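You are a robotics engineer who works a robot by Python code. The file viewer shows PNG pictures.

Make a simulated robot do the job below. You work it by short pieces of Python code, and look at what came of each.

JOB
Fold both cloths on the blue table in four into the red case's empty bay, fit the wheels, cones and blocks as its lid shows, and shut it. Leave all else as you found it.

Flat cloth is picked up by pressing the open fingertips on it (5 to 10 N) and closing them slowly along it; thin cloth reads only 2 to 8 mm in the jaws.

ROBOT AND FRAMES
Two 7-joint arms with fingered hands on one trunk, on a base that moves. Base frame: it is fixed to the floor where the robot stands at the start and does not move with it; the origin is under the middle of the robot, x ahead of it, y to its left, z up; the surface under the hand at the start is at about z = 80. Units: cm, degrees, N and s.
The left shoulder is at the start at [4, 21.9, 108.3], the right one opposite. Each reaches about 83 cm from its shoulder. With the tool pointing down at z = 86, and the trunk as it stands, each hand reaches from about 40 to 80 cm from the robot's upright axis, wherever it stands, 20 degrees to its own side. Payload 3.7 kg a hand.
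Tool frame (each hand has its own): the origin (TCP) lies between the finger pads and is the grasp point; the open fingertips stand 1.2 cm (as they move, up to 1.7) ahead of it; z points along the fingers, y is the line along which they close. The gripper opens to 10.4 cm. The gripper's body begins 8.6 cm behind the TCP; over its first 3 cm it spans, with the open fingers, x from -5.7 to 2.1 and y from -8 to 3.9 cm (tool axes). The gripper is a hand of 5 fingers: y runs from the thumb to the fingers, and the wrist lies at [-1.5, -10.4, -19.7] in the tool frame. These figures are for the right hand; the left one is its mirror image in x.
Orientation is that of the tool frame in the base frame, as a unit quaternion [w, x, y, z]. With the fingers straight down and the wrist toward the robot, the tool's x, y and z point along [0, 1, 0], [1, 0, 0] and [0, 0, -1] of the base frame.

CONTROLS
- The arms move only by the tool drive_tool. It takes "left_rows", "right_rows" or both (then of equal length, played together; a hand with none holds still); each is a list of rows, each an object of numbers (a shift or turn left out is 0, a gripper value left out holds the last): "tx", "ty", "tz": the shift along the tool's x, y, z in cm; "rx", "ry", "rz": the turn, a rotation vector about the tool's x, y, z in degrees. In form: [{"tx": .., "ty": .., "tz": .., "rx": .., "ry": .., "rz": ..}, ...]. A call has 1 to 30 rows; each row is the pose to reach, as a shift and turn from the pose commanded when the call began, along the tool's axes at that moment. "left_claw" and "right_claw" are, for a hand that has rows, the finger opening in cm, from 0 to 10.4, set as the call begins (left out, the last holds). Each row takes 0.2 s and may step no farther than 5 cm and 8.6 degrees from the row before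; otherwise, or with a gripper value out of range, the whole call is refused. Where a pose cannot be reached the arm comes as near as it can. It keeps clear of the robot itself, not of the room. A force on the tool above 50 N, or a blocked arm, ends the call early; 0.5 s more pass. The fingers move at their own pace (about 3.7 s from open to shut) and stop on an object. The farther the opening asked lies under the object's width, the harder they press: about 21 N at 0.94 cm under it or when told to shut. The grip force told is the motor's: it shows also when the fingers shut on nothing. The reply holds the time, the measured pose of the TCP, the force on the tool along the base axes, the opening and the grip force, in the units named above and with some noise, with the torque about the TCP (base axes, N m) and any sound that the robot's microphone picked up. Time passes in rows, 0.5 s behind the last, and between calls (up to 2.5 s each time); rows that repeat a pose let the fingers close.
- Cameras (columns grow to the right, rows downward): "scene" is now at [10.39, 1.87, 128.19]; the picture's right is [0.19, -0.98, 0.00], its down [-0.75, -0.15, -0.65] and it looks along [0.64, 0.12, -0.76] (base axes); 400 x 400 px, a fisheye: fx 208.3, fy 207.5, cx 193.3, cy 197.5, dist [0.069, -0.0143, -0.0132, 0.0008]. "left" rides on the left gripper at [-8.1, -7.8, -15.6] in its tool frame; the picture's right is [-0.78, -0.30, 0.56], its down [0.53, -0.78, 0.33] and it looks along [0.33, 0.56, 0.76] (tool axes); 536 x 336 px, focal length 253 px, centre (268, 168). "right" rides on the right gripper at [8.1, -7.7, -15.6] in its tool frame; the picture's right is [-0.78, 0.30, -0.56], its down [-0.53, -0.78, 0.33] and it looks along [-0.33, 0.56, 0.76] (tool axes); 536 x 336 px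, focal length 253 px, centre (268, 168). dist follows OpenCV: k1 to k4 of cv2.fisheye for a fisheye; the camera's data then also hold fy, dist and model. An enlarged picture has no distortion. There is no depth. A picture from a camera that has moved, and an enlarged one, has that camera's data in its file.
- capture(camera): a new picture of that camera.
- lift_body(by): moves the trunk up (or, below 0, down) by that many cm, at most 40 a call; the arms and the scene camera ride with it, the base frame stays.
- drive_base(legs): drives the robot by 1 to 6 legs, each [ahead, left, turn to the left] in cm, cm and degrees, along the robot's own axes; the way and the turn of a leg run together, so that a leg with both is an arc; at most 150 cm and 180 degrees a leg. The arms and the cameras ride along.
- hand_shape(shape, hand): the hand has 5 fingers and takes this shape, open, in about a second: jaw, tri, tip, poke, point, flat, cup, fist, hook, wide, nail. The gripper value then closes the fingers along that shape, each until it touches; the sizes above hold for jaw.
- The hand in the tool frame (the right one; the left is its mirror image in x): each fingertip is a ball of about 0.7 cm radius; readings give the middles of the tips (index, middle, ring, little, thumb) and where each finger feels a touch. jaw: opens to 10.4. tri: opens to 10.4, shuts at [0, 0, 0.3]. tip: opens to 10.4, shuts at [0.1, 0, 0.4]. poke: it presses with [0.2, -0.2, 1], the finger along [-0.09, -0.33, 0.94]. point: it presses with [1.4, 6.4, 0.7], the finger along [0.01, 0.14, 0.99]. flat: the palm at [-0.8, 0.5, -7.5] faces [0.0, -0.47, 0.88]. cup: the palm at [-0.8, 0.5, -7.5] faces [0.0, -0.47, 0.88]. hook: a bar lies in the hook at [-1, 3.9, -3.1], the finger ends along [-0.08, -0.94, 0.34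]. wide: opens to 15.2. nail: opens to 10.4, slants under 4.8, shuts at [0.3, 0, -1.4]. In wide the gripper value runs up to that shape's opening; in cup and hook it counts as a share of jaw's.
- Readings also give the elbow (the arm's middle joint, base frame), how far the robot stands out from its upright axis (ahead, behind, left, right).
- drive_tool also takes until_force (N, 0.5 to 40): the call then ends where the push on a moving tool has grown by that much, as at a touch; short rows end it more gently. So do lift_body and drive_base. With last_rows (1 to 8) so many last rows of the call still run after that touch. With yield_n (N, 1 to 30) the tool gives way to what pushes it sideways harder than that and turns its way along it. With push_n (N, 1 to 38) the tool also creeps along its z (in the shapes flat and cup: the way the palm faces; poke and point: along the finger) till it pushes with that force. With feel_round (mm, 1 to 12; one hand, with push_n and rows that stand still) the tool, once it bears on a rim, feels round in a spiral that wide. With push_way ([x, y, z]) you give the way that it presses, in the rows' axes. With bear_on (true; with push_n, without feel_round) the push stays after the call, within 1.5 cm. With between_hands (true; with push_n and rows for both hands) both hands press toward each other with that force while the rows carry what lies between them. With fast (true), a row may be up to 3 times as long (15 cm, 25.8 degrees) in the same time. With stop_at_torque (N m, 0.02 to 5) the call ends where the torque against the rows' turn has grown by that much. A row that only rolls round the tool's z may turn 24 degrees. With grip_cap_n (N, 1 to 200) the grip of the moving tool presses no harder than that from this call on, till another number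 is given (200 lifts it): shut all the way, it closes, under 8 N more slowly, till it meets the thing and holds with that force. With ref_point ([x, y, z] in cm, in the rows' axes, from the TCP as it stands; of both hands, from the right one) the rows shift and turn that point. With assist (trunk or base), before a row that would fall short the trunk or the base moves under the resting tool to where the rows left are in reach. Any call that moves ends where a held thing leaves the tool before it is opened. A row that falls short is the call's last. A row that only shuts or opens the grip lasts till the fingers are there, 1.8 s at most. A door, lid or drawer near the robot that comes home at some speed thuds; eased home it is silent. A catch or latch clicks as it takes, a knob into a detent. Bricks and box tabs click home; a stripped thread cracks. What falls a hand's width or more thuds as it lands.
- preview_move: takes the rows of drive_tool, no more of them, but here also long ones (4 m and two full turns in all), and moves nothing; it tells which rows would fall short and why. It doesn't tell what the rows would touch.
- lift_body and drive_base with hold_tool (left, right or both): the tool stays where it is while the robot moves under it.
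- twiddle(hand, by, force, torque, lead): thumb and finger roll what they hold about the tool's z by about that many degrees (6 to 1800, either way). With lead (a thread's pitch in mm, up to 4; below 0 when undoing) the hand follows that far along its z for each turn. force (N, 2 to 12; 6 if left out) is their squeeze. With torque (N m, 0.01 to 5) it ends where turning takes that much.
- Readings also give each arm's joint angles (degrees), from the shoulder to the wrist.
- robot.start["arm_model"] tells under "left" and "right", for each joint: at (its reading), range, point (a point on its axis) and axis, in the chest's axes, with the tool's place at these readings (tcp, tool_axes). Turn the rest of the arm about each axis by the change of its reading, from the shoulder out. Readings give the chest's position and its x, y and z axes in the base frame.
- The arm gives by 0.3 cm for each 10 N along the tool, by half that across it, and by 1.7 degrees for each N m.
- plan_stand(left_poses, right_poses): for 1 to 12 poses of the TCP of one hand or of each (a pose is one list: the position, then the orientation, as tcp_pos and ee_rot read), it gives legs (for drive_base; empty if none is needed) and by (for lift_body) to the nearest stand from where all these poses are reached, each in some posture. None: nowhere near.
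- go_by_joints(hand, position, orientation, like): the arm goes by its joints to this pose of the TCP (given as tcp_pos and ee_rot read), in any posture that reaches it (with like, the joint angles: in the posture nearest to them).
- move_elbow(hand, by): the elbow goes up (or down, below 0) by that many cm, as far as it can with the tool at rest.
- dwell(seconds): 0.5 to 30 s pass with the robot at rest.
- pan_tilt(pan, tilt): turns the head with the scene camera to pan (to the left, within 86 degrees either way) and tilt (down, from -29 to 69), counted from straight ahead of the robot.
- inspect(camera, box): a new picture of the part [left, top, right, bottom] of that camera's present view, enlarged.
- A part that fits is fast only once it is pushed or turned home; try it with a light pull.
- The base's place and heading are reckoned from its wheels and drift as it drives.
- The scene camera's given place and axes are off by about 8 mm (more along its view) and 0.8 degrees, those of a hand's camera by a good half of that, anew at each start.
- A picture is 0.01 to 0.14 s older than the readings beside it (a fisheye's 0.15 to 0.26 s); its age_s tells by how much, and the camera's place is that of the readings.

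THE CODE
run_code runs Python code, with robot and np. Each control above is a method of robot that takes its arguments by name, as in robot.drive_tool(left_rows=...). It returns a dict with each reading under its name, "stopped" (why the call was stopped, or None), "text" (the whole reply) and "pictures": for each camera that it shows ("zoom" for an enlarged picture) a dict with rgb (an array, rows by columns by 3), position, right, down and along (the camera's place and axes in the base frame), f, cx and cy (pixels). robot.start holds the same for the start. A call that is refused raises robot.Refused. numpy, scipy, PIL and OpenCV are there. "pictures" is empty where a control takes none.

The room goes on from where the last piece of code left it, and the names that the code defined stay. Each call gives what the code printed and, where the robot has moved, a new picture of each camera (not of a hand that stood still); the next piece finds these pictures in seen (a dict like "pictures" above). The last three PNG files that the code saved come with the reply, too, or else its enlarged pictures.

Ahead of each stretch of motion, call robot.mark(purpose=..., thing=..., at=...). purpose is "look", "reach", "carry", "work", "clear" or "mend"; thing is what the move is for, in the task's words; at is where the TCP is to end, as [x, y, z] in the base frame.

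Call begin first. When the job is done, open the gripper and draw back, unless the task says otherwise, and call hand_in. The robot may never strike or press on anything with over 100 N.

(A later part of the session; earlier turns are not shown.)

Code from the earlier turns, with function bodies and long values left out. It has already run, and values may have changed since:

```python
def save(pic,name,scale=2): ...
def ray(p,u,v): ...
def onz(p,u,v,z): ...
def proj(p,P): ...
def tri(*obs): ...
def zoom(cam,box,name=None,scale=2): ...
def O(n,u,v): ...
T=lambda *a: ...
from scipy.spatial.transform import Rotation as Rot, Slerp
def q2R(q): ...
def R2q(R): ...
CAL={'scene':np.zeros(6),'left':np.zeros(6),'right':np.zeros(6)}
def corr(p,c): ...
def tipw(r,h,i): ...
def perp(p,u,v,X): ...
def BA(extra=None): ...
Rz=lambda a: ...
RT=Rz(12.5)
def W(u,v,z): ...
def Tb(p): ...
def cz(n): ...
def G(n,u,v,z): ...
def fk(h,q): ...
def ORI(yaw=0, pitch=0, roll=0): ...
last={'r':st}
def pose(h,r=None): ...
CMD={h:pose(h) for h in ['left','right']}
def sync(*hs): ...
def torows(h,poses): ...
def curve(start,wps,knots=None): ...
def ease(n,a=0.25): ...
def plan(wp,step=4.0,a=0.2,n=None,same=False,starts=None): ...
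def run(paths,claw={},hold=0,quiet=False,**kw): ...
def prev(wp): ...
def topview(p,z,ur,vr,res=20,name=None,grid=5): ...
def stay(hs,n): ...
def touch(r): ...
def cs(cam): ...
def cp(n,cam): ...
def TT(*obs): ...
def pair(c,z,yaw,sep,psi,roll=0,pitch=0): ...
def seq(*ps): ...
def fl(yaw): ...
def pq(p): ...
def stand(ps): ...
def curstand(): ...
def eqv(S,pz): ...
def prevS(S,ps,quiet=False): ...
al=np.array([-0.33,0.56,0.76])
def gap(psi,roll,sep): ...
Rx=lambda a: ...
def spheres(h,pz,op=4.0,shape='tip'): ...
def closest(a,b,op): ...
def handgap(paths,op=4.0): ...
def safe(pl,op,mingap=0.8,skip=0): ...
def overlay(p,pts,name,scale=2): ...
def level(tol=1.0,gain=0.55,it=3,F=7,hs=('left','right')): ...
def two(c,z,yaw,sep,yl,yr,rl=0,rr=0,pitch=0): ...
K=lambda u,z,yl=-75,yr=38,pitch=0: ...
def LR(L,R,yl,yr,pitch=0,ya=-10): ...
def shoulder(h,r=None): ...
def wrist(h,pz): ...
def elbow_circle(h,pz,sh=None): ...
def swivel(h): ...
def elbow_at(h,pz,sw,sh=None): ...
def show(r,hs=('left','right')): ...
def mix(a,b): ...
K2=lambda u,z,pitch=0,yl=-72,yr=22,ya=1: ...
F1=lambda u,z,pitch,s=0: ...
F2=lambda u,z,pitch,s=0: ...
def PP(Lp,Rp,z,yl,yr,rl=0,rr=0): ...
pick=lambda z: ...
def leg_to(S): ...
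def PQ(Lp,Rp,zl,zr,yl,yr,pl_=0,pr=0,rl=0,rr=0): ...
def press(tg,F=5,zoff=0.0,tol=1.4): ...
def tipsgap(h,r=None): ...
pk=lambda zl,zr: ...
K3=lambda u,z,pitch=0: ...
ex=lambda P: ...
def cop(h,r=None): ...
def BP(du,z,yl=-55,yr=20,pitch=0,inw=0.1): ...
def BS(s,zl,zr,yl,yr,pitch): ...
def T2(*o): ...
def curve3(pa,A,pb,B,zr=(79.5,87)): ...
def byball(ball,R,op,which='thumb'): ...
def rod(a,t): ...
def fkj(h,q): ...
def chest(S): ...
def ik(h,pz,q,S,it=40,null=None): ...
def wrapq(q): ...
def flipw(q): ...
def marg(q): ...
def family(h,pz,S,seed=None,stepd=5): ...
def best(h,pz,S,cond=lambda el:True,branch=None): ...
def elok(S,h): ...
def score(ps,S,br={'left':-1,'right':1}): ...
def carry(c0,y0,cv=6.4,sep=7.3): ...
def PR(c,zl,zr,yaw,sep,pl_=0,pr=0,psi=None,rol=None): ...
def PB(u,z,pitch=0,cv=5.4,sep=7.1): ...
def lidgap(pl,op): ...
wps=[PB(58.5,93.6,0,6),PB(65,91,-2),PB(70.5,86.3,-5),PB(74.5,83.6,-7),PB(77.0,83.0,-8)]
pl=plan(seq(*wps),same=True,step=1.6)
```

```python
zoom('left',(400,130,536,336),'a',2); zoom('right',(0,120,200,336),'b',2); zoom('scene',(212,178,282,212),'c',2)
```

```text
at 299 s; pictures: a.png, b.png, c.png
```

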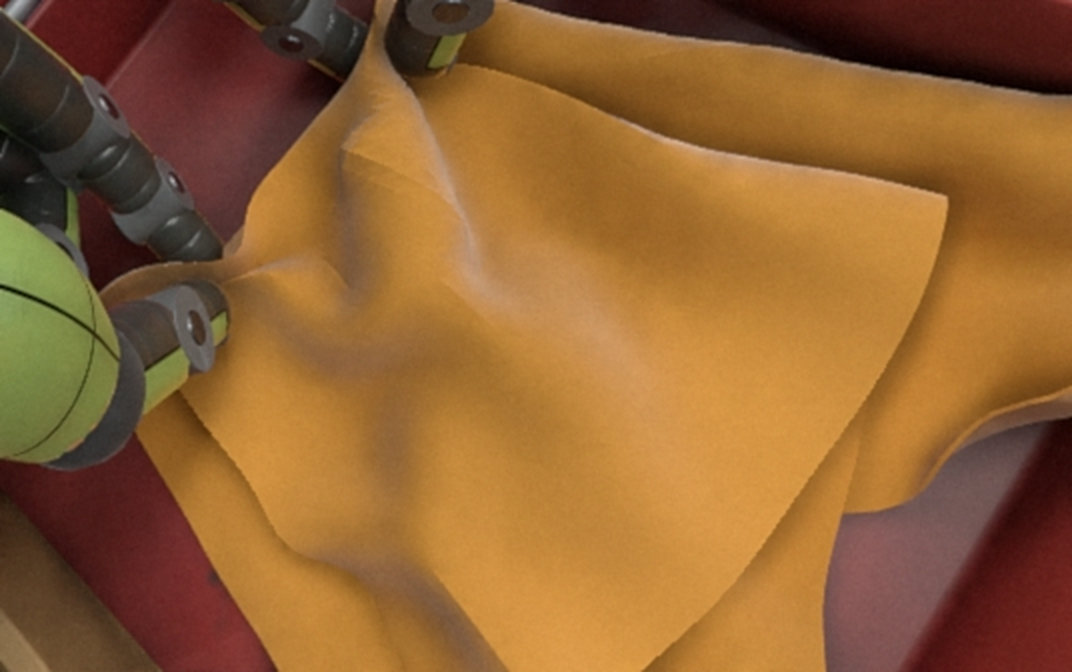

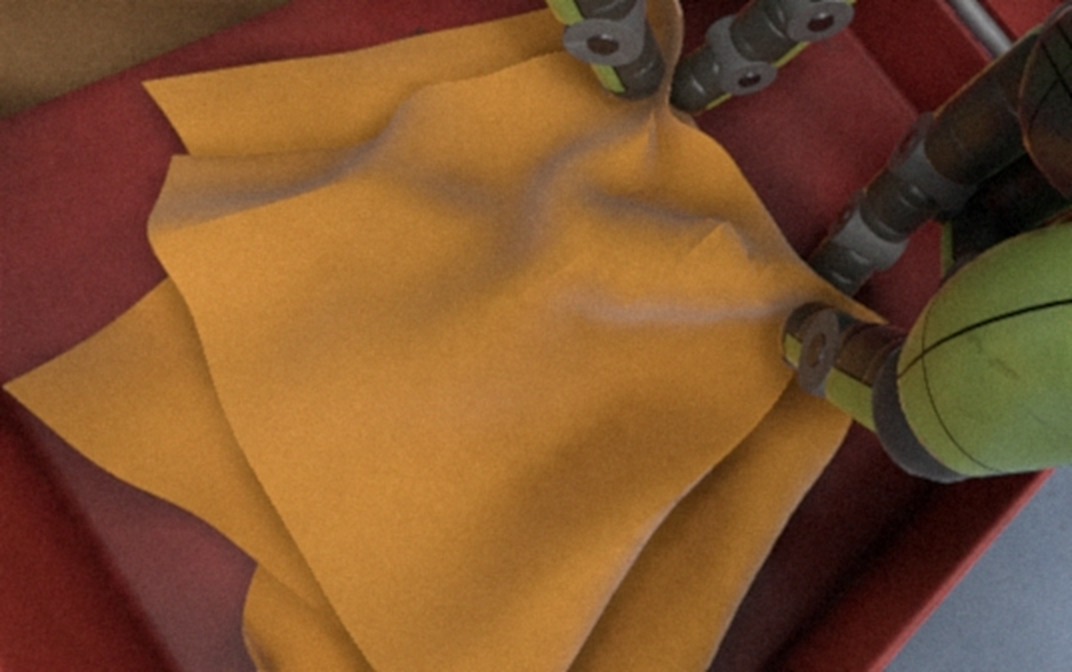

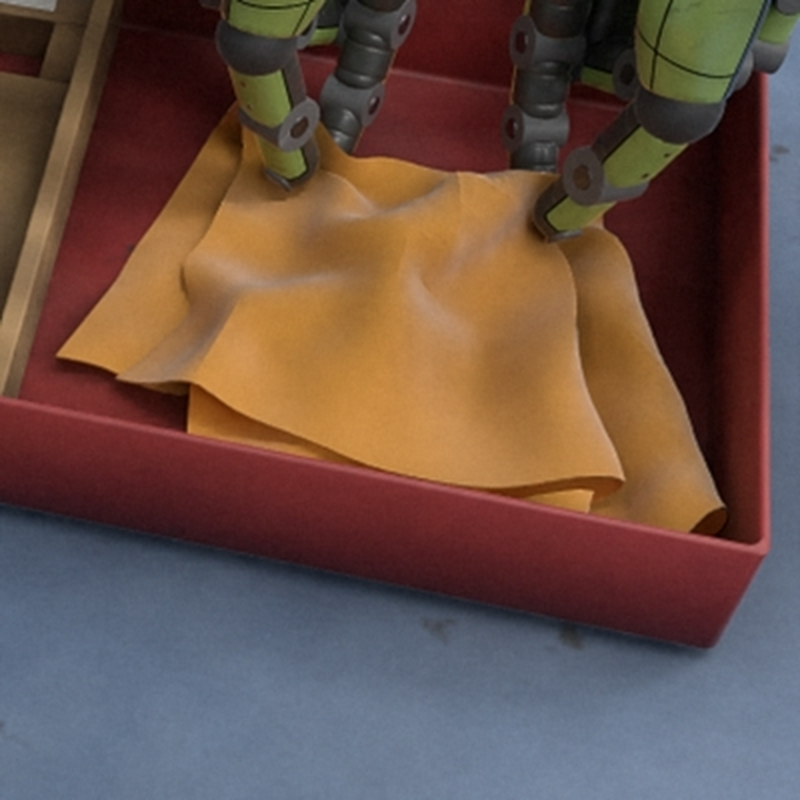

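```python
wps=[PB(78.2,82.9,-1,5.1,7.7),PB(79.4,82.9,6,4.9,8.2)]
pl=plan(seq(*wps),same=True,step=0.8); print(len(pl['left']),lidgap(pl,0.6))
if safe(pl,0.5) and lidgap(pl,0.6)>0.7:
    robot.mark(purpose='mend',thing='orange cloth',at=list(wps[-1]['left'][0]))
    r=run(pl); print([tipsgap(h) for h in ['left','right']])
    zoom('scene',(212,165,282,215),'c',2); topview(cz('c'),80.8,(60,85),(-6,19),res=30,name='topS',grid=2)
    topview(corr(robot.capture(camera='right')['pictures']['right'],CAL['right']),80.8,(60,85),(-6,19),res=30,name='topR',grid=2)
```

```text
5 0.5
gap [2.1 2.4 2.7 3.  3.1]
every row is in reach
at 299 s; pictures: scene
```

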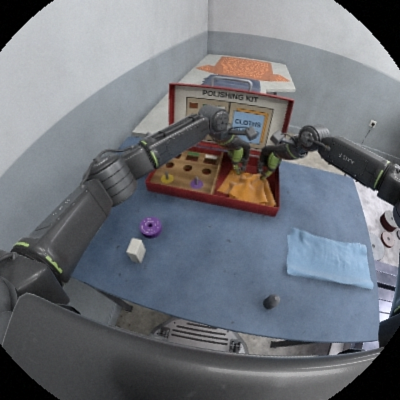

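```python
wps=[PB(78.1,82.9,1,5.1,7.7),PB(79.2,82.9,11,4.9,8.2)]
pl=plan(seq(*wps),same=True,step=0.8); print(len(pl['left']),lidgap(pl,0.6))
if safe(pl,0.5) and lidgap(pl,0.6)>0.7:
    robot.mark(purpose='mend',thing='orange cloth',at=list(wps[-1]['left'][0]))
    r=run(pl); print([tipsgap(h) for h in ['left','right']])
    zoom('scene',(212,165,282,215),'c',2); topview(cz('c'),80.8,(60,85),(-6,19),res=30,name='topS',grid=2)
    topview(corr(robot.capture(camera='right')['pictures']['right'],CAL['right']),80.8,(60,85),(-6,19),res=30,name='topR',grid=2)
    topview(corr(robot.capture(camera='left')['pictures']['left'],CAL['left']),80.8,(60,85),(-6,19),res=30,name='topL',grid=2)
```

```text
4 1.1
gap [2.2 2.6 2.9 3.1]
every row is in reach
t 300.4 stopped None []
  left T [79.13  8.94 82.53] F [ 0.22 -3.63  0.2 ] open 0.64 grip 20.9 q [69.0, 12.9, -69.6, 67.4, 56.1, -49.2, 20.0] elb [46.86 38.16 98.2 ]
  right T [79.2   1.06 82.55] F [0.56 3.46 0.5 ] open 0.49 grip 21.4 q [90.7, 36.8, -107.2, 81.9, -106.5, 28.8, -146.2] elb [ 49.01 -28.48 108.5 ]
[1.39, 1.5]
at 301 s; pictures: scene, right, left, topS.png, topR.png, topL.png
```

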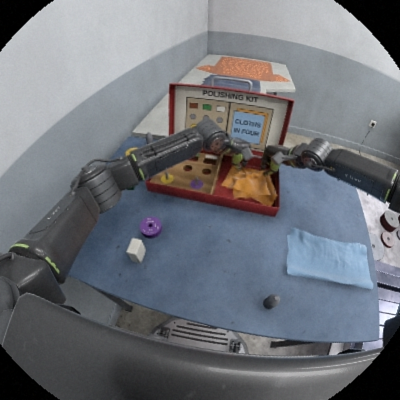

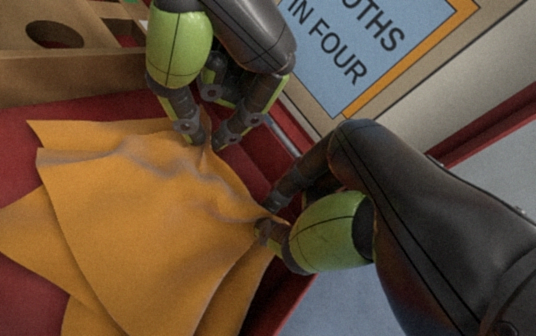

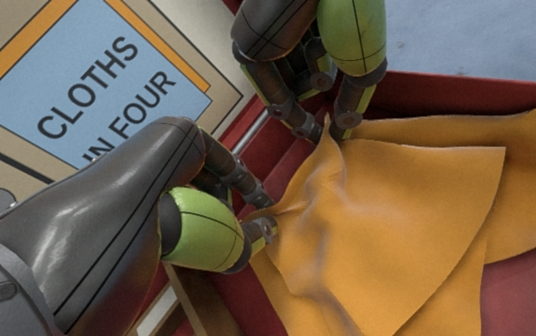

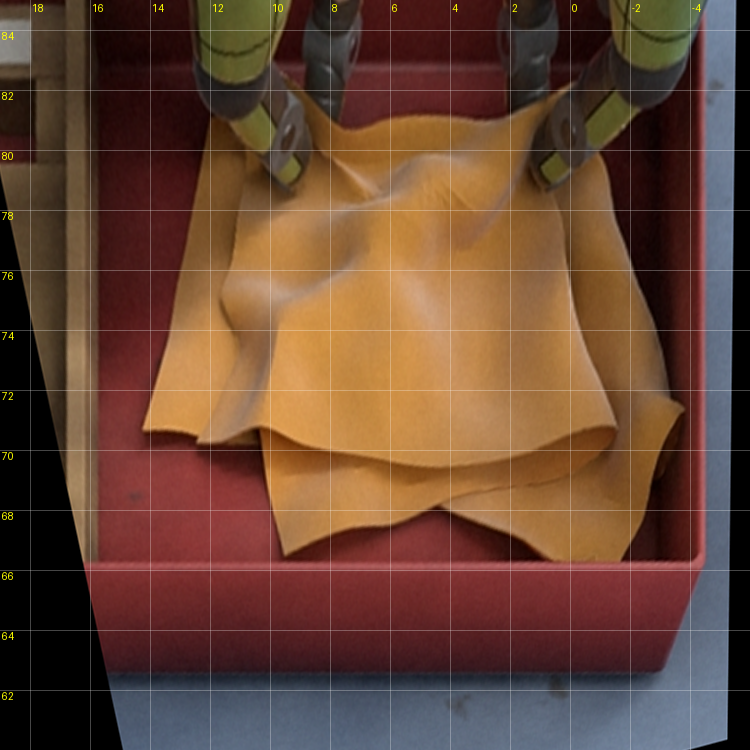

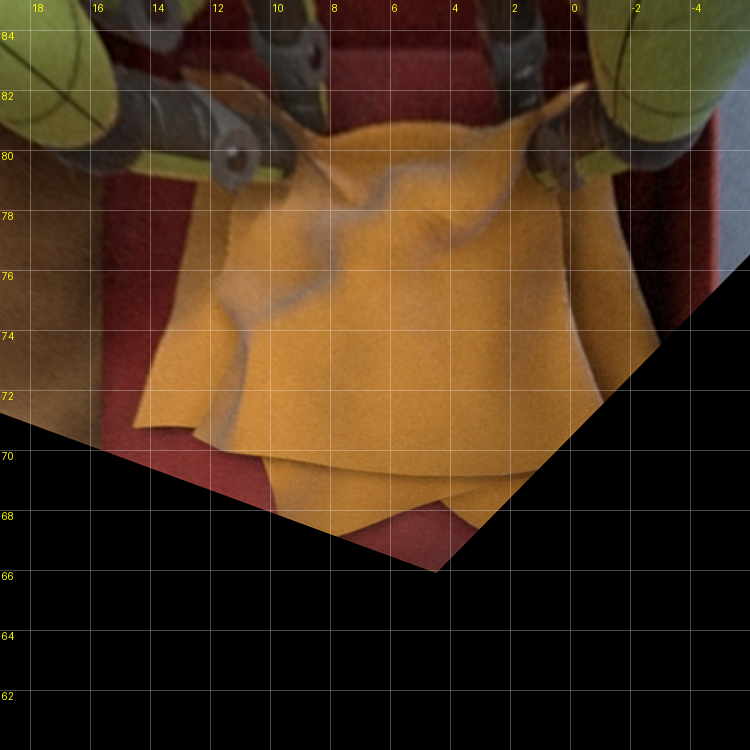

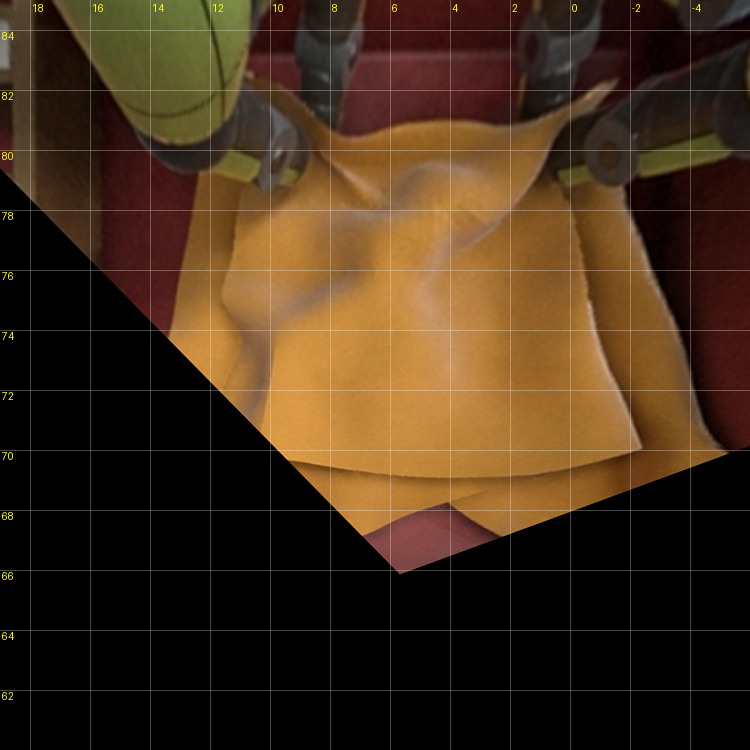

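```python
def sph(h,pz,op=4.0,shape='tip'):
    if shape!='poke': return spheres(h,pz,op,shape)
    s=1 if h=='right' else -1
    L=[(np.array([8.1,-7.7,-15.6])-1.3*al,2.1),([4,-9,-18],1.3),([0.25,0,0.3],0.75),([0.6,0.9,-1.9],0.95),([1.2,2.2,-4.7],1.0),([1.2,1.8,-8.6],1.4),
       ([-0.5,-2,-4.5],1.0),([0,-3.6,-5.5],1.2),([0.6,-4,-7.8],1.7),([-4.4,0.5,-9.3],1.4),([-1.6,1.8,-9.3],1.6),([-3.8,-3.5,-11.5],2.0),([0,-4.5,-12],2.2),([-1.5,-7,-15.3],3.5),([-1.5,-10.4,-19.7],4.5),
       ([-0.9,-0.4,-4.5],0.8),([-0.9,2.2,-4.2],1.0),([-2.5,-0.8,-5.1],0.8),([-2.7,1.8,-4.6],1.0),([-3.6,-1,-5.7],0.8),([-4.4,1.0,-5.5],1.0)]
    C=np.array([np.array(c,float)*[s,1,1] for c,_ in L]); return pz[0]+C@pz[1].T,np.array([r for _,r in L])
def gap2(a,b,opl,opr,shl='tip',shr='tip'):
    A,ra=sph('left',a,opl,shl);B,rb=sph('right',b,opr,shr); D=np.linalg.norm(A[:,None]-B[None],axis=2)-ra[:,None]-rb[None]
    return round(float(D.min()),1),tuple(int(x) for x in np.unravel_index(D.argmin(),D.shape))
S=curstand()
for yr,pr,rr_ in [(29,0,11),(29,0,25),(40,3,25),(45,8,30),(20,0,30),(10,0,30)]:
    b=(W(79.2,1.06,82.55),ORI(yr,pr,rr_)); print('R',yr,pr,rr_,best('right',b,S,elok(S,'right'),1),lidgap({'right':[b]},0.6),Tb(spheres('right',b,0.6)[0][0]).round(1),round(float((spheres('right',b,0.6)[0][:,2]-spheres('right',b,0.6)[1])[16:].min()),1))
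    for yl,pl_,rl in [(-90,10,0),(-90,10,15),(-70,10,10),(-60,15,0)]:
        print('    L',yl,pl_,rl,[gap2((W(u,v,81.6),ORI(yl,pl_,rl)),b,0,0.6,'poke') for u,v in [(66.2,-0.9),(66,4),(67.5,9)]])
for yl,pl_,rl in [(-90,10,0),(-90,10,15),(-70,10,10),(-60,15,0)]: print(yl,pl_,rl,best('left',(W(66.2,-0.9,81.6),ORI(yl,pl_,rl)),S,elok(S,'left'),-1))
```

```text
R 29 0 11 (9, [87, 33, -98, 71, -89, 42, -163], [50.0, -27.0, 107.0]) 0.0 [ 69.3   1.5 100.5] 85.5
    L -90 10 0 [(2.5, (9, 9)), (5.7, (20, 9)), (8.2, (10, 0))]
    L -90 10 15 [(4.4, (20, 9)), (6.2, (9, 0)), (8.4, (10, 0))]
    L -70 10 10 [(4.4, (20, 9)), (6.4, (10, 0)), (8.2, (10, 0))]
    L -60 15 0 [(4.8, (20, 9)), (6.7, (10, 0)), (9.2, (10, 0))]
R 29 0 25 (14, [101, 26, -133, 62, -18, 29, 157], [51.0, -24.0, 113.0]) -0.8 [ 71.5  -2.4 101.2] 84.6
    L -90 10 0 [(4.0, (9, 9)), (6.8, (20, 8)), (9.4, (20, 7))]
    L -90 10 15 [(5.5, (20, 9)), (8.2, (20, 9)), (10.5, (18, 7))]
    L -70 10 10 [(5.7, (20, 9)), (8.6, (18, 8)), (10.5, (18, 7))]
    L -60 15 0 [(6.1, (20, 8)), (8.7, (18, 7)), (10.7, (16, 7))]
R 40 3 25 (26, [93, 27, -121, 53, -22, 41, 145], [51.0, -24.0, 109.0]) -1.5 [ 71.5  -4.4 100.7] 84.7
    L -90 10 0 [(4.9, (9, 9)), (7.4, (20, 7)), (9.4, (20, 3))]
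    L -90 10 15 [(6.2, (20, 9)), (8.9, (20, 8)), (10.9, (20, 3))]
    L -70 10 10 [(6.5, (20, 9)), (9.1, (18, 7)), (10.9, (18, 7))]
    L -60 15 0 [(6.7, (20, 8)), (9.1, (18, 7)), (11.1, (18, 3))]
R 45 8 30 (37, [85, 27, -110, 44, -20, 52, 135], [51.0, -24.0, 106.0]) -2.0 [72.1 -7.3 99.8] 84.2
    L -90 10 0 [(5.6, (20, 8)), (7.7, (20, 7)), (9.4, (20, 3))]
    L -90 10 15 [(7.0, (20, 9)), (9.4, (20, 7)), (10.9, (20, 3))]
    L -70 10 10 [(7.2, (20, 8)), (9.5, (18, 7)), (11.0, (18, 3))]
    L -60 15 0 [(7.3, (20, 7)), (9.4, (18, 7)), (11.2, (18, 3))]
R 20 0 30 (10, [102, 28, -137, 68, -11, 21, 161], [51.0, -25.0, 113.0]) -0.3 [ 71.6  -2.7 101.2] 84.1
    L -90 10 0 [(3.8, (9, 9)), (6.6, (20, 8)), (9.2, (20, 7))]
    L -90 10 15 [(5.1, (20, 9)), (8.0, (20, 9)), (10.3, (18, 7))]
    L -70 10 10 [(5.3, (20, 9)), (8.4, (18, 8)), (10.3, (18, 7))]
    L -60 15 0 [(5.8, (20, 9)), (8.5, (18, 7)), (10.5, (16, 7))]
R 10 0 30 (34, [85, 38, -101, 76, -89, 29, -138], [49.0, -29.0, 106.0]) 0.4 [ 71.1  -1.3 101.2] 84.1
    L -90 10 0 [(2.9, (9, 9)), (6.0, (20, 8)), (8.8, (20, 7))]
    L -90 10 15 [(4.2, (20, 9)), (7.0, (20, 9)), (9.9, (18, 7))]
    L -70 10 10 [(4.4, (20, 9)), (7.6, (18, 9)), (9.9, (18, 7))]
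    L -60 15 0 [(4.9, (20, 9)), (7.9, (18, 8)), (10.1, (16, 7))]
-90 10 0 (30, [80, 7, -92, 65, 118, -48, -53], [49.0, 35.0, 103.0])
-90 10 15 (36, [76, 13, -88, 81, 90, -39, -37], [48.0, 38.0, 101.0])
-70 10 10 (36, [78, 13, -92, 87, 66, -38, 5], [48.0, 38.0, 102.0])
-60 15 0 (39, [77, 16, -92, 88, 65, -33, 16], [47.0, 39.0, 102.0])
at 301 s; pictures: none, as the robot has not moved
```

```python
Lo=ORI(-65,12,5)
wl=[(W(79.0,9.3,86.5),CMD['left'][1]),(W(73,8,89),ORI(-48,12,-3)),(W(66.8,1.5,87.5),Lo)]
pl=plan({'left':wl},step=2.2); pl['left']=[CMD['left']]*2+pl['left']
print([gap2(p,CMD['right'],2.2,0.6)[0] for p in pl['left']],lidgap(pl,2.2),[gap2((W(u,v,81.6),Lo),CMD['right'],0,0.6,'poke') for u,v in [(66.2,-0.9),(66,4),(67.5,9)]])
if safe(pl,2.2,1.2):
    robot.mark(purpose='mend',thing='orange cloth',at=list(W(66.3,-0.8,81.6)))
    r=run(pl,claw={'left':2.0})
    r=robot.hand_shape(shape='poke',hand='left'); last['r']=r; show(r); print(r['left_fingertips'],r['left_opening'])
    p=robot.capture(camera='left')['pictures']['left']; topview(corr(p,CAL['left']),80.6,(60,85),(-6,19),res=30,name='topL',grid=2)
    zoom('scene',(212,165,282,215),'c',2)
```

```text
[3.1, 3.1, 3.1, 3.5, 3.9, 4.0, 4.1, 4.3, 4.6, 5.1, 3.9, 2.0, -0.1, -1.2, -1.3, -1.5] 1.0 [(3.1, (13, 0)), (4.4, (10, 0)), (7.3, (5, 0))]
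gap min -1.53
every row is in reach
at 301 s; pictures: scene
```

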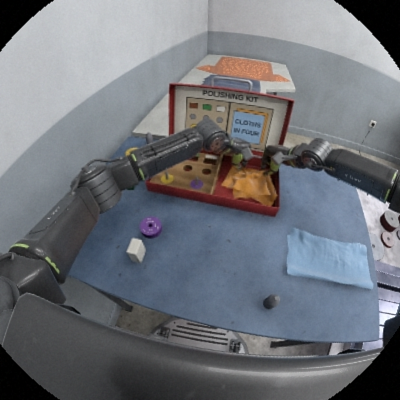

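```python
wl=[(W(78.8,9.3,86.0),CMD['left'][1]),(W(74,9.3,86.8),ORI(-48,12,-3)),(W(68,7.5,85.8),Lo)]
pl=plan({'left':wl},step=2.2); pl['left']=[CMD['left']]*2+pl['left']
print([gap2(p,CMD['right'],2.2,0.6)[0] for p in pl['left']])
if safe(pl,2.2,1.2):
    robot.mark(purpose='mend',thing='orange cloth',at=list(W(66.3,-0.8,81.6)))
    r=run(pl,claw={'left':2.0})
    r=robot.hand_shape(shape='poke',hand='left'); last['r']=r; show(r); print(r['left_fingertips'],r['left_opening'])
    p=robot.capture(camera='left')['pictures']['left']; topview(corr(p,CAL['left']),80.6,(60,85),(-6,19),res=30,name='topL',grid=2)
    zoom('scene',(192,145,282,225),'c',2)
```

```text
[3.1, 3.1, 3.2, 3.9, 4.0, 4.5, 5.5, 6.1, 4.6, 3.7, 3.6]
gap min 3.06
every row is in reach
t 303.9 stopped None []
  left T [67.98  7.61 85.38] F [ 0.38  0.33 -0.1 ] open 1.94 grip 0.1 q [66.7, 24.0, -68.7, 92.3, 70.6, -52.3, -9.0] elb [44.45 43.93 97.7 ]
t 305.5 stopped None []
  left T [67.99  7.61 85.39] F [ 0.18  0.37 -0.3 ] open 0.0 grip 0.0 q [66.7, 24.0, -68.6, 92.2, 70.7, -52.3, -9.0] elb [44.45 43.93 97.7 ]
  right T [79.21  0.94 82.49] F [ 0.74 -0.37  1.  ] open 0.49 grip 9.5 q [90.6, 36.9, -107.2, 81.7, -106.2, 29.0, -146.5] elb [ 49.01 -28.48 108.5 ]
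[[-0.2, 0.35, 0.45], [0.93, -0.43, -4.2], [2.47, -0.66, -5.21], [3.92, -0.92, -5.62], [-1.05, 0.16, -3.89]] 0.0
at 305 s; pictures: scene, left, topL.png, c.png
```

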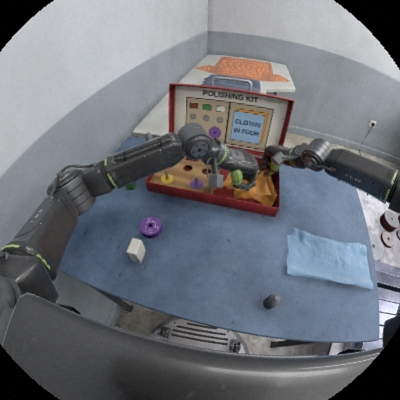

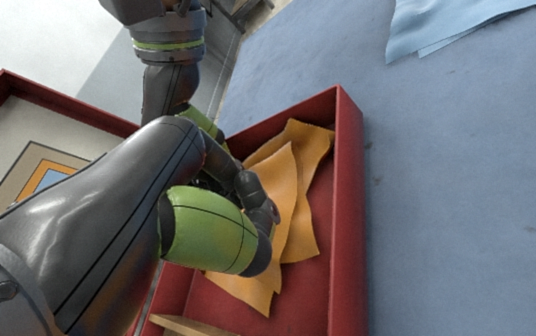

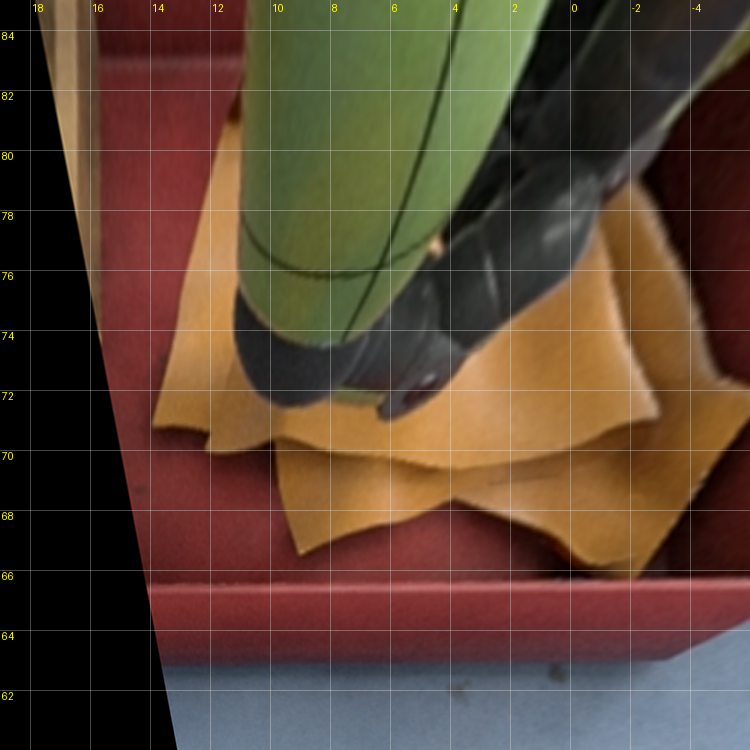

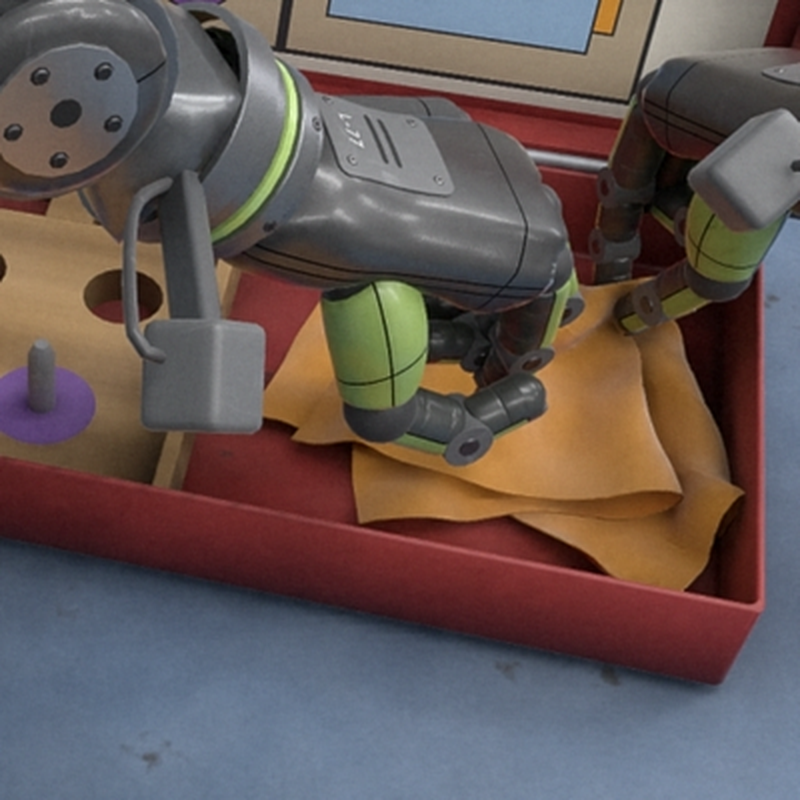

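```python
zoom('left',(235,95,365,215),'a',2); zoom('scene',(245,190,285,220),'c',2)
print(last['r']['text'][:600])
```

```text
t: 305.5
left_tcp_pos: [64.73, 22.14, 85.39]
left_ee_rot: [0.084, 0.939, 0.324, 0.074]
left_force: [0.1, 0.4, -0.3]
left_moment: [-0.07, -0.01, -0.03]
left_opening: 0.0
left_finger_force: 0.0
left_shape: poke
left_fingertips: [[-0.2, 0.35, 0.45], [0.93, -0.43, -4.2], [2.47, -0.66, -5.21], [3.92, -0.92, -5.62], [-1.05, 0.16, -3.89]]
left_joint angles: [66.7, 24.0, -68.6, 92.2, 70.7, -52.3, -9.0]
left_elbow: [33.89, 52.51, 97.7]
right_tcp_pos: [77.13, 18.06, 82.49]
right_ee_rot: [-0.014, 0.4, 0.912, 0.094]
right_force: [0.8, -0.2, 1.0]
right_moment: [-0.05, 0.14, 0.06]
right_opening: 0.49
right_
at 305 s; pictures: a.png, c.png
```

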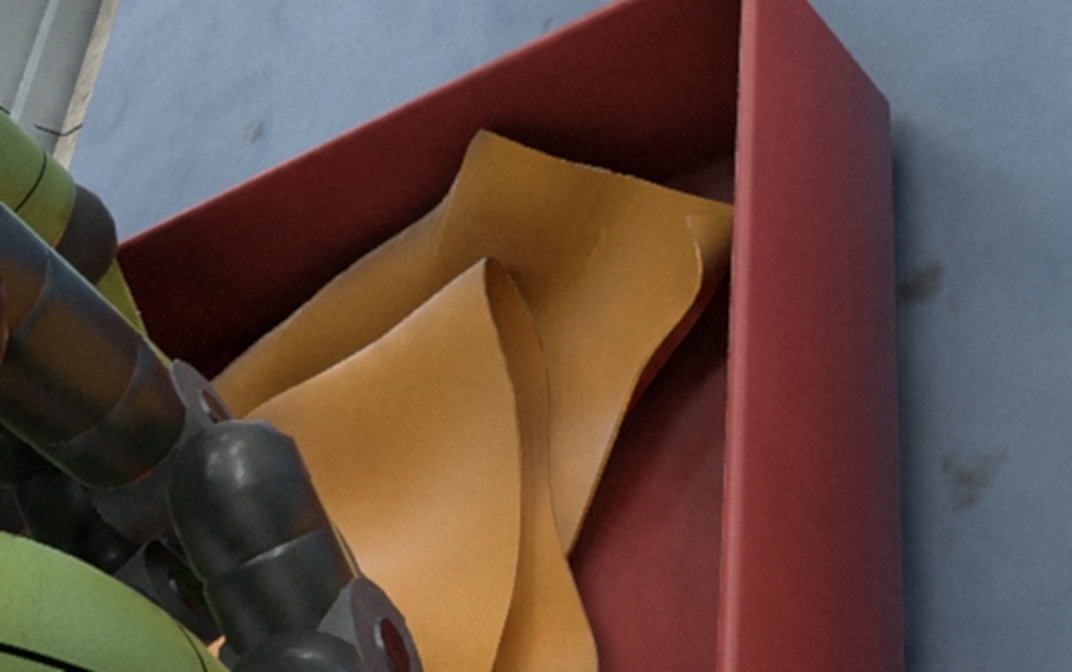

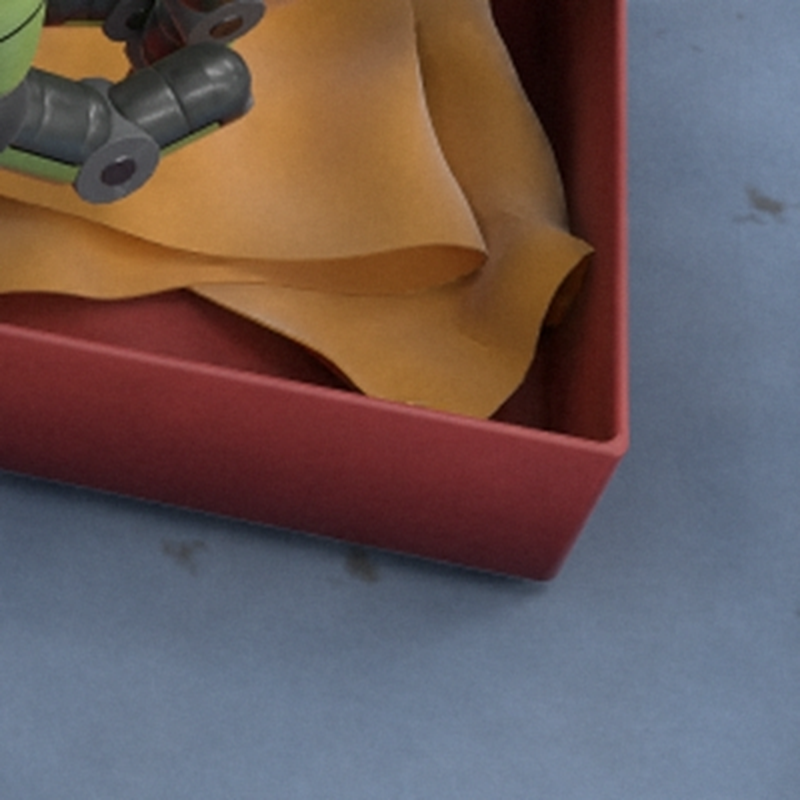

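```python
print([G('a',*q,80.6).round(1) for q in [(735,207),(650,180),(640,385),(570,552)]])
print('wave',T2(('a',692,235),('c',405,402)))
zoom('scene',(215,160,265,210),'c',2); zoom('left',(190,150,320,290),'a',2)
p0,R0=pose('left')
for y,z in [(-4.2,-4.2),(-2,-2.9)]: print(proj(cz('c'),p0+R0@[-0.6,y,z])*2,proj(cz('a'),p0+R0@[-0.6,y,z])*2)
```

```text
[array([65.7, -2.1, 80.6]), array([67.4, -3.4, 80.6]), array([67.3,  0.9, 80.6]), array([68.4,  3.8, 80.6])]
wave (array([64.82,  0.23, 82.85]), [0.16, 0.16])
[232.25 371.95] [525.76 585.11]
[350.34 381.37] [542.89 401.88]
at 305 s; pictures: c.png, a.png
```

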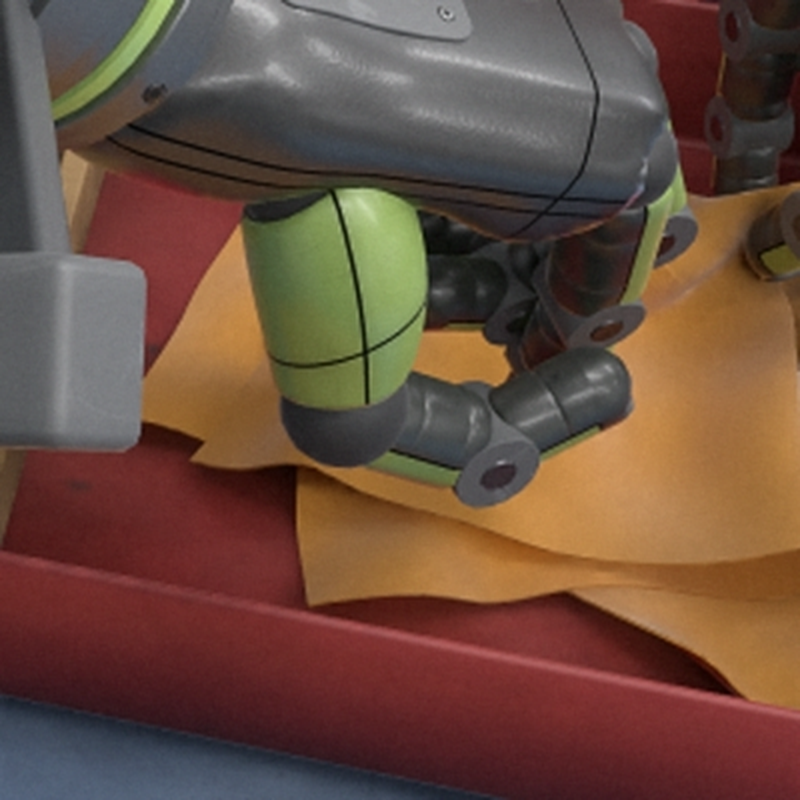

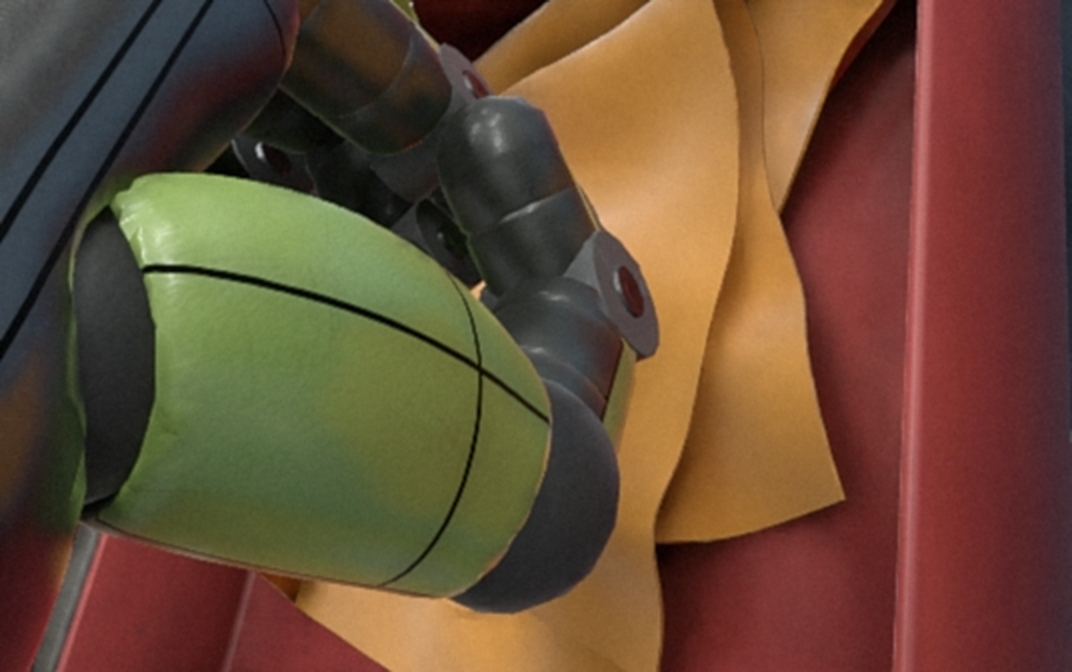

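```python
for nm,a_,c_ in [('MCP',(505,490),(345,405)),('IP',(565,305),(490,440)),('tip',(497,150),(595,385))]:
    X,e=T2(('a',*a_),('c',*c_)); print(nm,(R0.T@(W(*X)-p0)).round(1),e)
```

```text
MCP [ 1.8 -1.6  0.3] [0.56, 0.56]
IP [1.  1.3 2.1] [0.42, 0.42]
tip [-0.2  2.9 -0.7] [0.4, 0.4]
at 305 s; pictures: none, as the robot has not moved
```

```python
Lo=ORI(-88,4,7)
def poke_at(u,v,z,R=None):
    R=Lo if R is None else R; return (W(u,v,z)-R@np.array([-0.2,0.35,0.45]),R)
print([gap2(poke_at(u,v,z),CMD['right'],0,0.6,'poke') for u,v,z in [(66.3,-0.8,81.3),(66.3,-0.8,83.5),(66.5,3,83.5),(67.5,9,81.3)]])
pl=plan({'left':[poke_at(67.7,8.2,83.3),poke_at(67.7,8.2,81.7)]},step=1.5)
if safe(pl,1.0,0.5):
    robot.mark(purpose='mend',thing='orange cloth',at=list(poke_at(68.4,11.2,81.3)[0]))
    r=run(pl,quiet=True)
    r=run(stay(['left'],2),push_n=3); zc=Tb(tipw(r,'left',0)); print(zc)
    if r['left_force'][2]>1.5:
        r=run(plan({'left':[poke_at(68.3,11.2,zc[2])]},step=0.8),push_n=3); print(Tb(tipw(r,'left',0)))
    p=robot.capture(camera='left')['pictures']['left']; topview(corr(p,CAL['left']),80.6,(60,85),(-6,19),res=30,name='topL',grid=2)
```

```text
[(1.1, (13, 0)), (0.6, (12, 0)), (1.6, (10, 0)), (6.6, (10, 0))]
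gap min 3.69
every row is in reach
t 308.2 stopped None []
  left T [67.78  8.61 81.97] F [0.21 0.47 3.7 ] open 0.0 grip 0.0 q [68.9, 19.0, -70.5, 77.6, 90.0, -61.6, -45.2] elb [45.84 41.36 98.3 ]
[67.61  8.6  81.64]
t 309.5 stopped None []
  left T [68.42 11.65 82.06] F [ 0.37 -0.18  0.  ] open 0.0 grip 0.0 q [68.4, 22.2, -68.8, 77.5, 91.9, -63.3, -48.7] elb [45.16 42.93 98.29]
[68.22 11.51 81.75]
at 310 s; pictures: scene, left, topL.png
```

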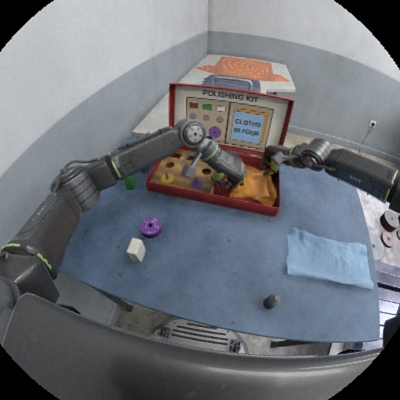

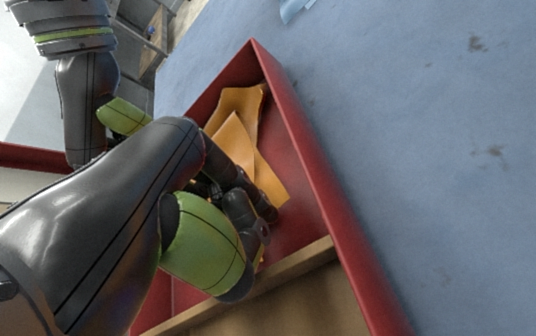

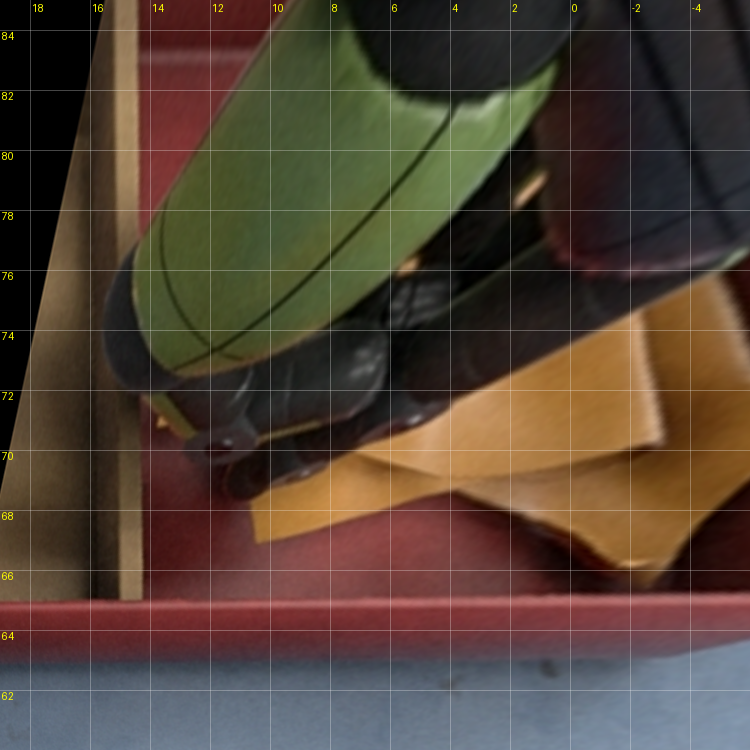

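```python
def wallgap(pz):
    o=[]
    for c,r_ in [((-0.7,-1.2,-2.6),0.95),((-0.6,-3.2,-4),1.25),((-1.05,0.16,-3.9),0.85),((-0.6,0.9,-1.9),0.95)]:
        X=Tb(pz[0]+pz[1]@np.array(c)); o.append(round(float(np.hypot(X[0]-63.4,max(X[2]-84.35,0))-r_),1))
    return min(o)
for y_,p_,r_ in [(-88,4,7),(-88,10,7),(-88,14,10),(-80,14,7),(-95,14,12),(-95,18,12)]:
    R=ORI(y_,p_,r_); print(y_,p_,r_,[gap2(poke_at(u,v,z,R),CMD['right'],0,0.6,'poke')[0] for u,v,z in [(66.4,-0.9,81.5),(66.4,-0.9,83.3),(66.8,3,83.3),(67.5,9,81.5)]],[wallgap(poke_at(u,v,81.5,R)) for u,v in [(66.4,-0.9),(65.8,3)]])
zoom('left',(200,60,320,240),'a',2)
```

```text
-88 4 7 [0.9, 0.6, 1.9, 6.5] [1.1, 0.5]
-88 10 7 [2.1, 1.9, 2.1, 7.2] [0.8, 0.3]
-88 14 10 [2.6, 1.8, 2.3, 7.7] [0.5, -0.1]
-80 14 7 [2.8, 1.8, 2.4, 7.8] [0.1, -0.4]
-95 14 12 [2.5, 1.8, 2.3, 7.6] [0.9, 0.3]
-95 18 12 [2.7, 1.7, 2.7, 8.3] [0.9, 0.3]
at 310 s; pictures: a.png
```

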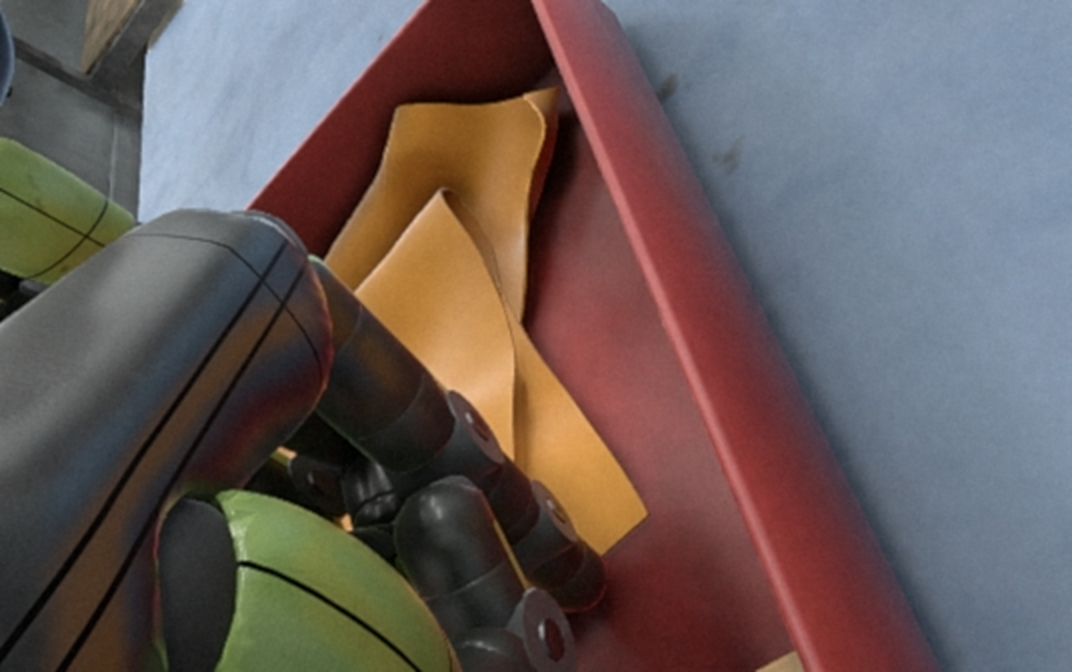

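```python
apex=np.array([79.2,1.0])
def arcp(ang,rad): a=np.radians(ang); return apex+rad*np.array([-np.sin(a),np.cos(a)])
R0_=ORI(-96,13,9); R1_=ORI(-97,9,4); R2_=ORI(-92,4,2)
sync('left')
app=[poke_at(67.4,10,83.6,ORI(-90,6,6)),poke_at(66.7,3,83.8,R0_),poke_at(66.5,-0.6,83.2,R0_),poke_at(66.5,-0.8,81.8,R0_)]
pl=plan({'left':app},step=2.0)
print([gap2(p,CMD['right'],0,0.6,'poke')[0] for p in pl['left']],[wallgap(p) for p in pl['left']])
def stroke(z): return [poke_at(*arcp(88,13.1),z,R1_),poke_at(*arcp(76,13.4),z,R1_),poke_at(*arcp(64,13.6),z,R2_)]
print([(gap2(p,CMD['right'],0,0.6,'poke')[0],wallgap(p)) for p in stroke(81.5)])
if min(gap2(p,CMD['right'],0,0.6,'poke')[0] for p in pl['left'])>1.0 and safe(pl,1.0,-9):
    robot.mark(purpose='mend',thing='orange cloth',at=list(stroke(81.5)[-1][0]))
    r=run(pl,quiet=True)
    r=run(stay(['left'],3),push_n=5); zc=Tb(tipw(r,'left',0)); print(zc)
    zoom('left',(200,150,340,290),'a',2)
```

```text
[7.9, 6.9, 5.9, 4.8, 3.6, 2.5, 1.7, 1.4, 1.8, 2.0, 2.0] [2.8, 2.8, 2.7, 2.5, 2.4, 2.3, 2.1, 1.9, 1.7, 1.4, 1.4]
[(2.9, 1.2), (4.1, 1.3), (5.3, 2.1)]
gap min 1.36
every row is in reach
t 312.9 stopped None []
  left T [66.79 -0.46 81.95] F [-0.35  0.28  3.5 ] open 0.0 grip 0.1 q [65.2, 8.7, -67.8, 70.6, 93.3, -57.0, -55.5] elb [46.53 35.77 96.1 ]
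[66.59 -0.62 81.66]
at 313 s; pictures: scene, left, a.png
```

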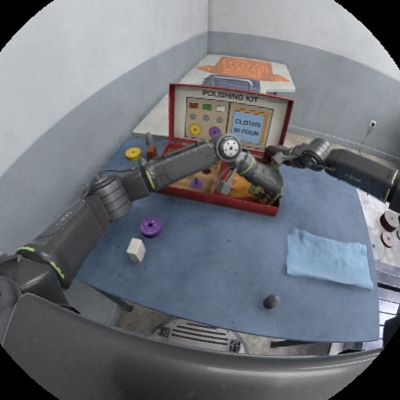

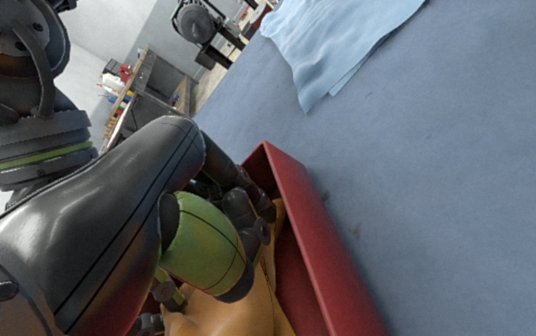

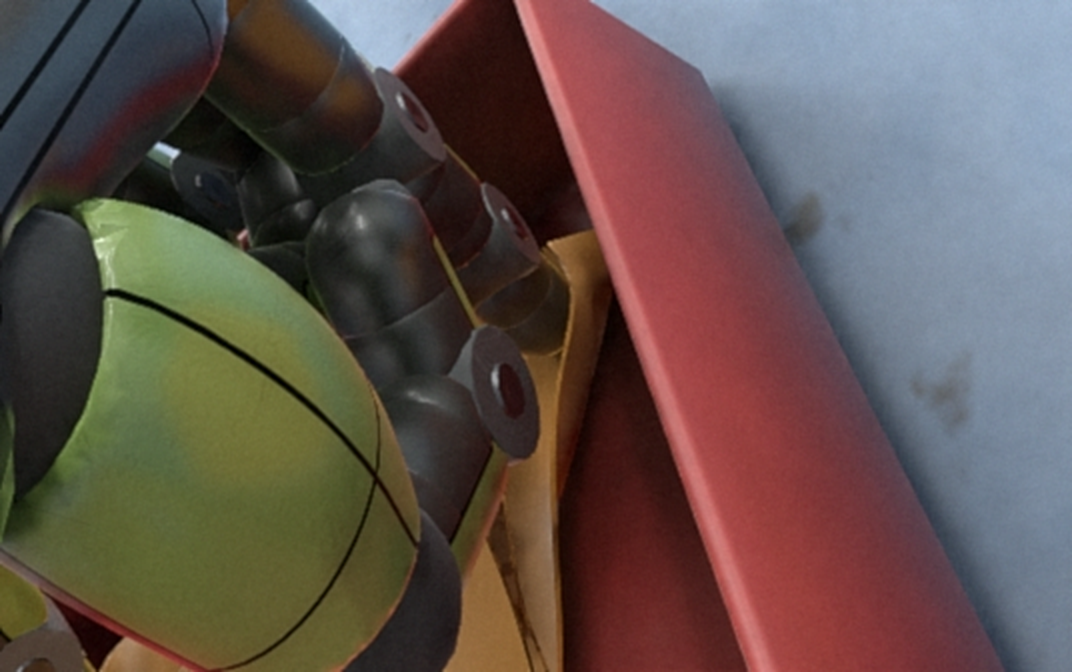

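```python
pl=plan({'left':stroke(81.55)},step=0.8); print(len(pl['left']))
r=run(pl,push_n=5); print(Tb(tipw(r,'left',0)), r['right_force'])
zoom('left',(180,80,360,290),'a',2)
p=robot.capture(camera='left')['pictures']['left']; topview(corr(p,CAL['left']),80.8,(60,85),(-6,19),res=30,name='topL',grid=2)
zoom('scene',(212,165,282,215),'c',2)
```

```text
19
t 317.2 stopped None []
  left T [67.18  7.38 81.93] F [ 0.09 -0.53  3.8 ] open 0.0 grip 0.0 q [68.8, 14.3, -68.2, 70.3, 94.2, -68.1, -50.8] elb [46.62 38.93 98.11]
[67.    7.44 81.66] [0.5, -0.3, 0.6]
at 317 s; pictures: scene, left, a.png, topL.png, c.png
```

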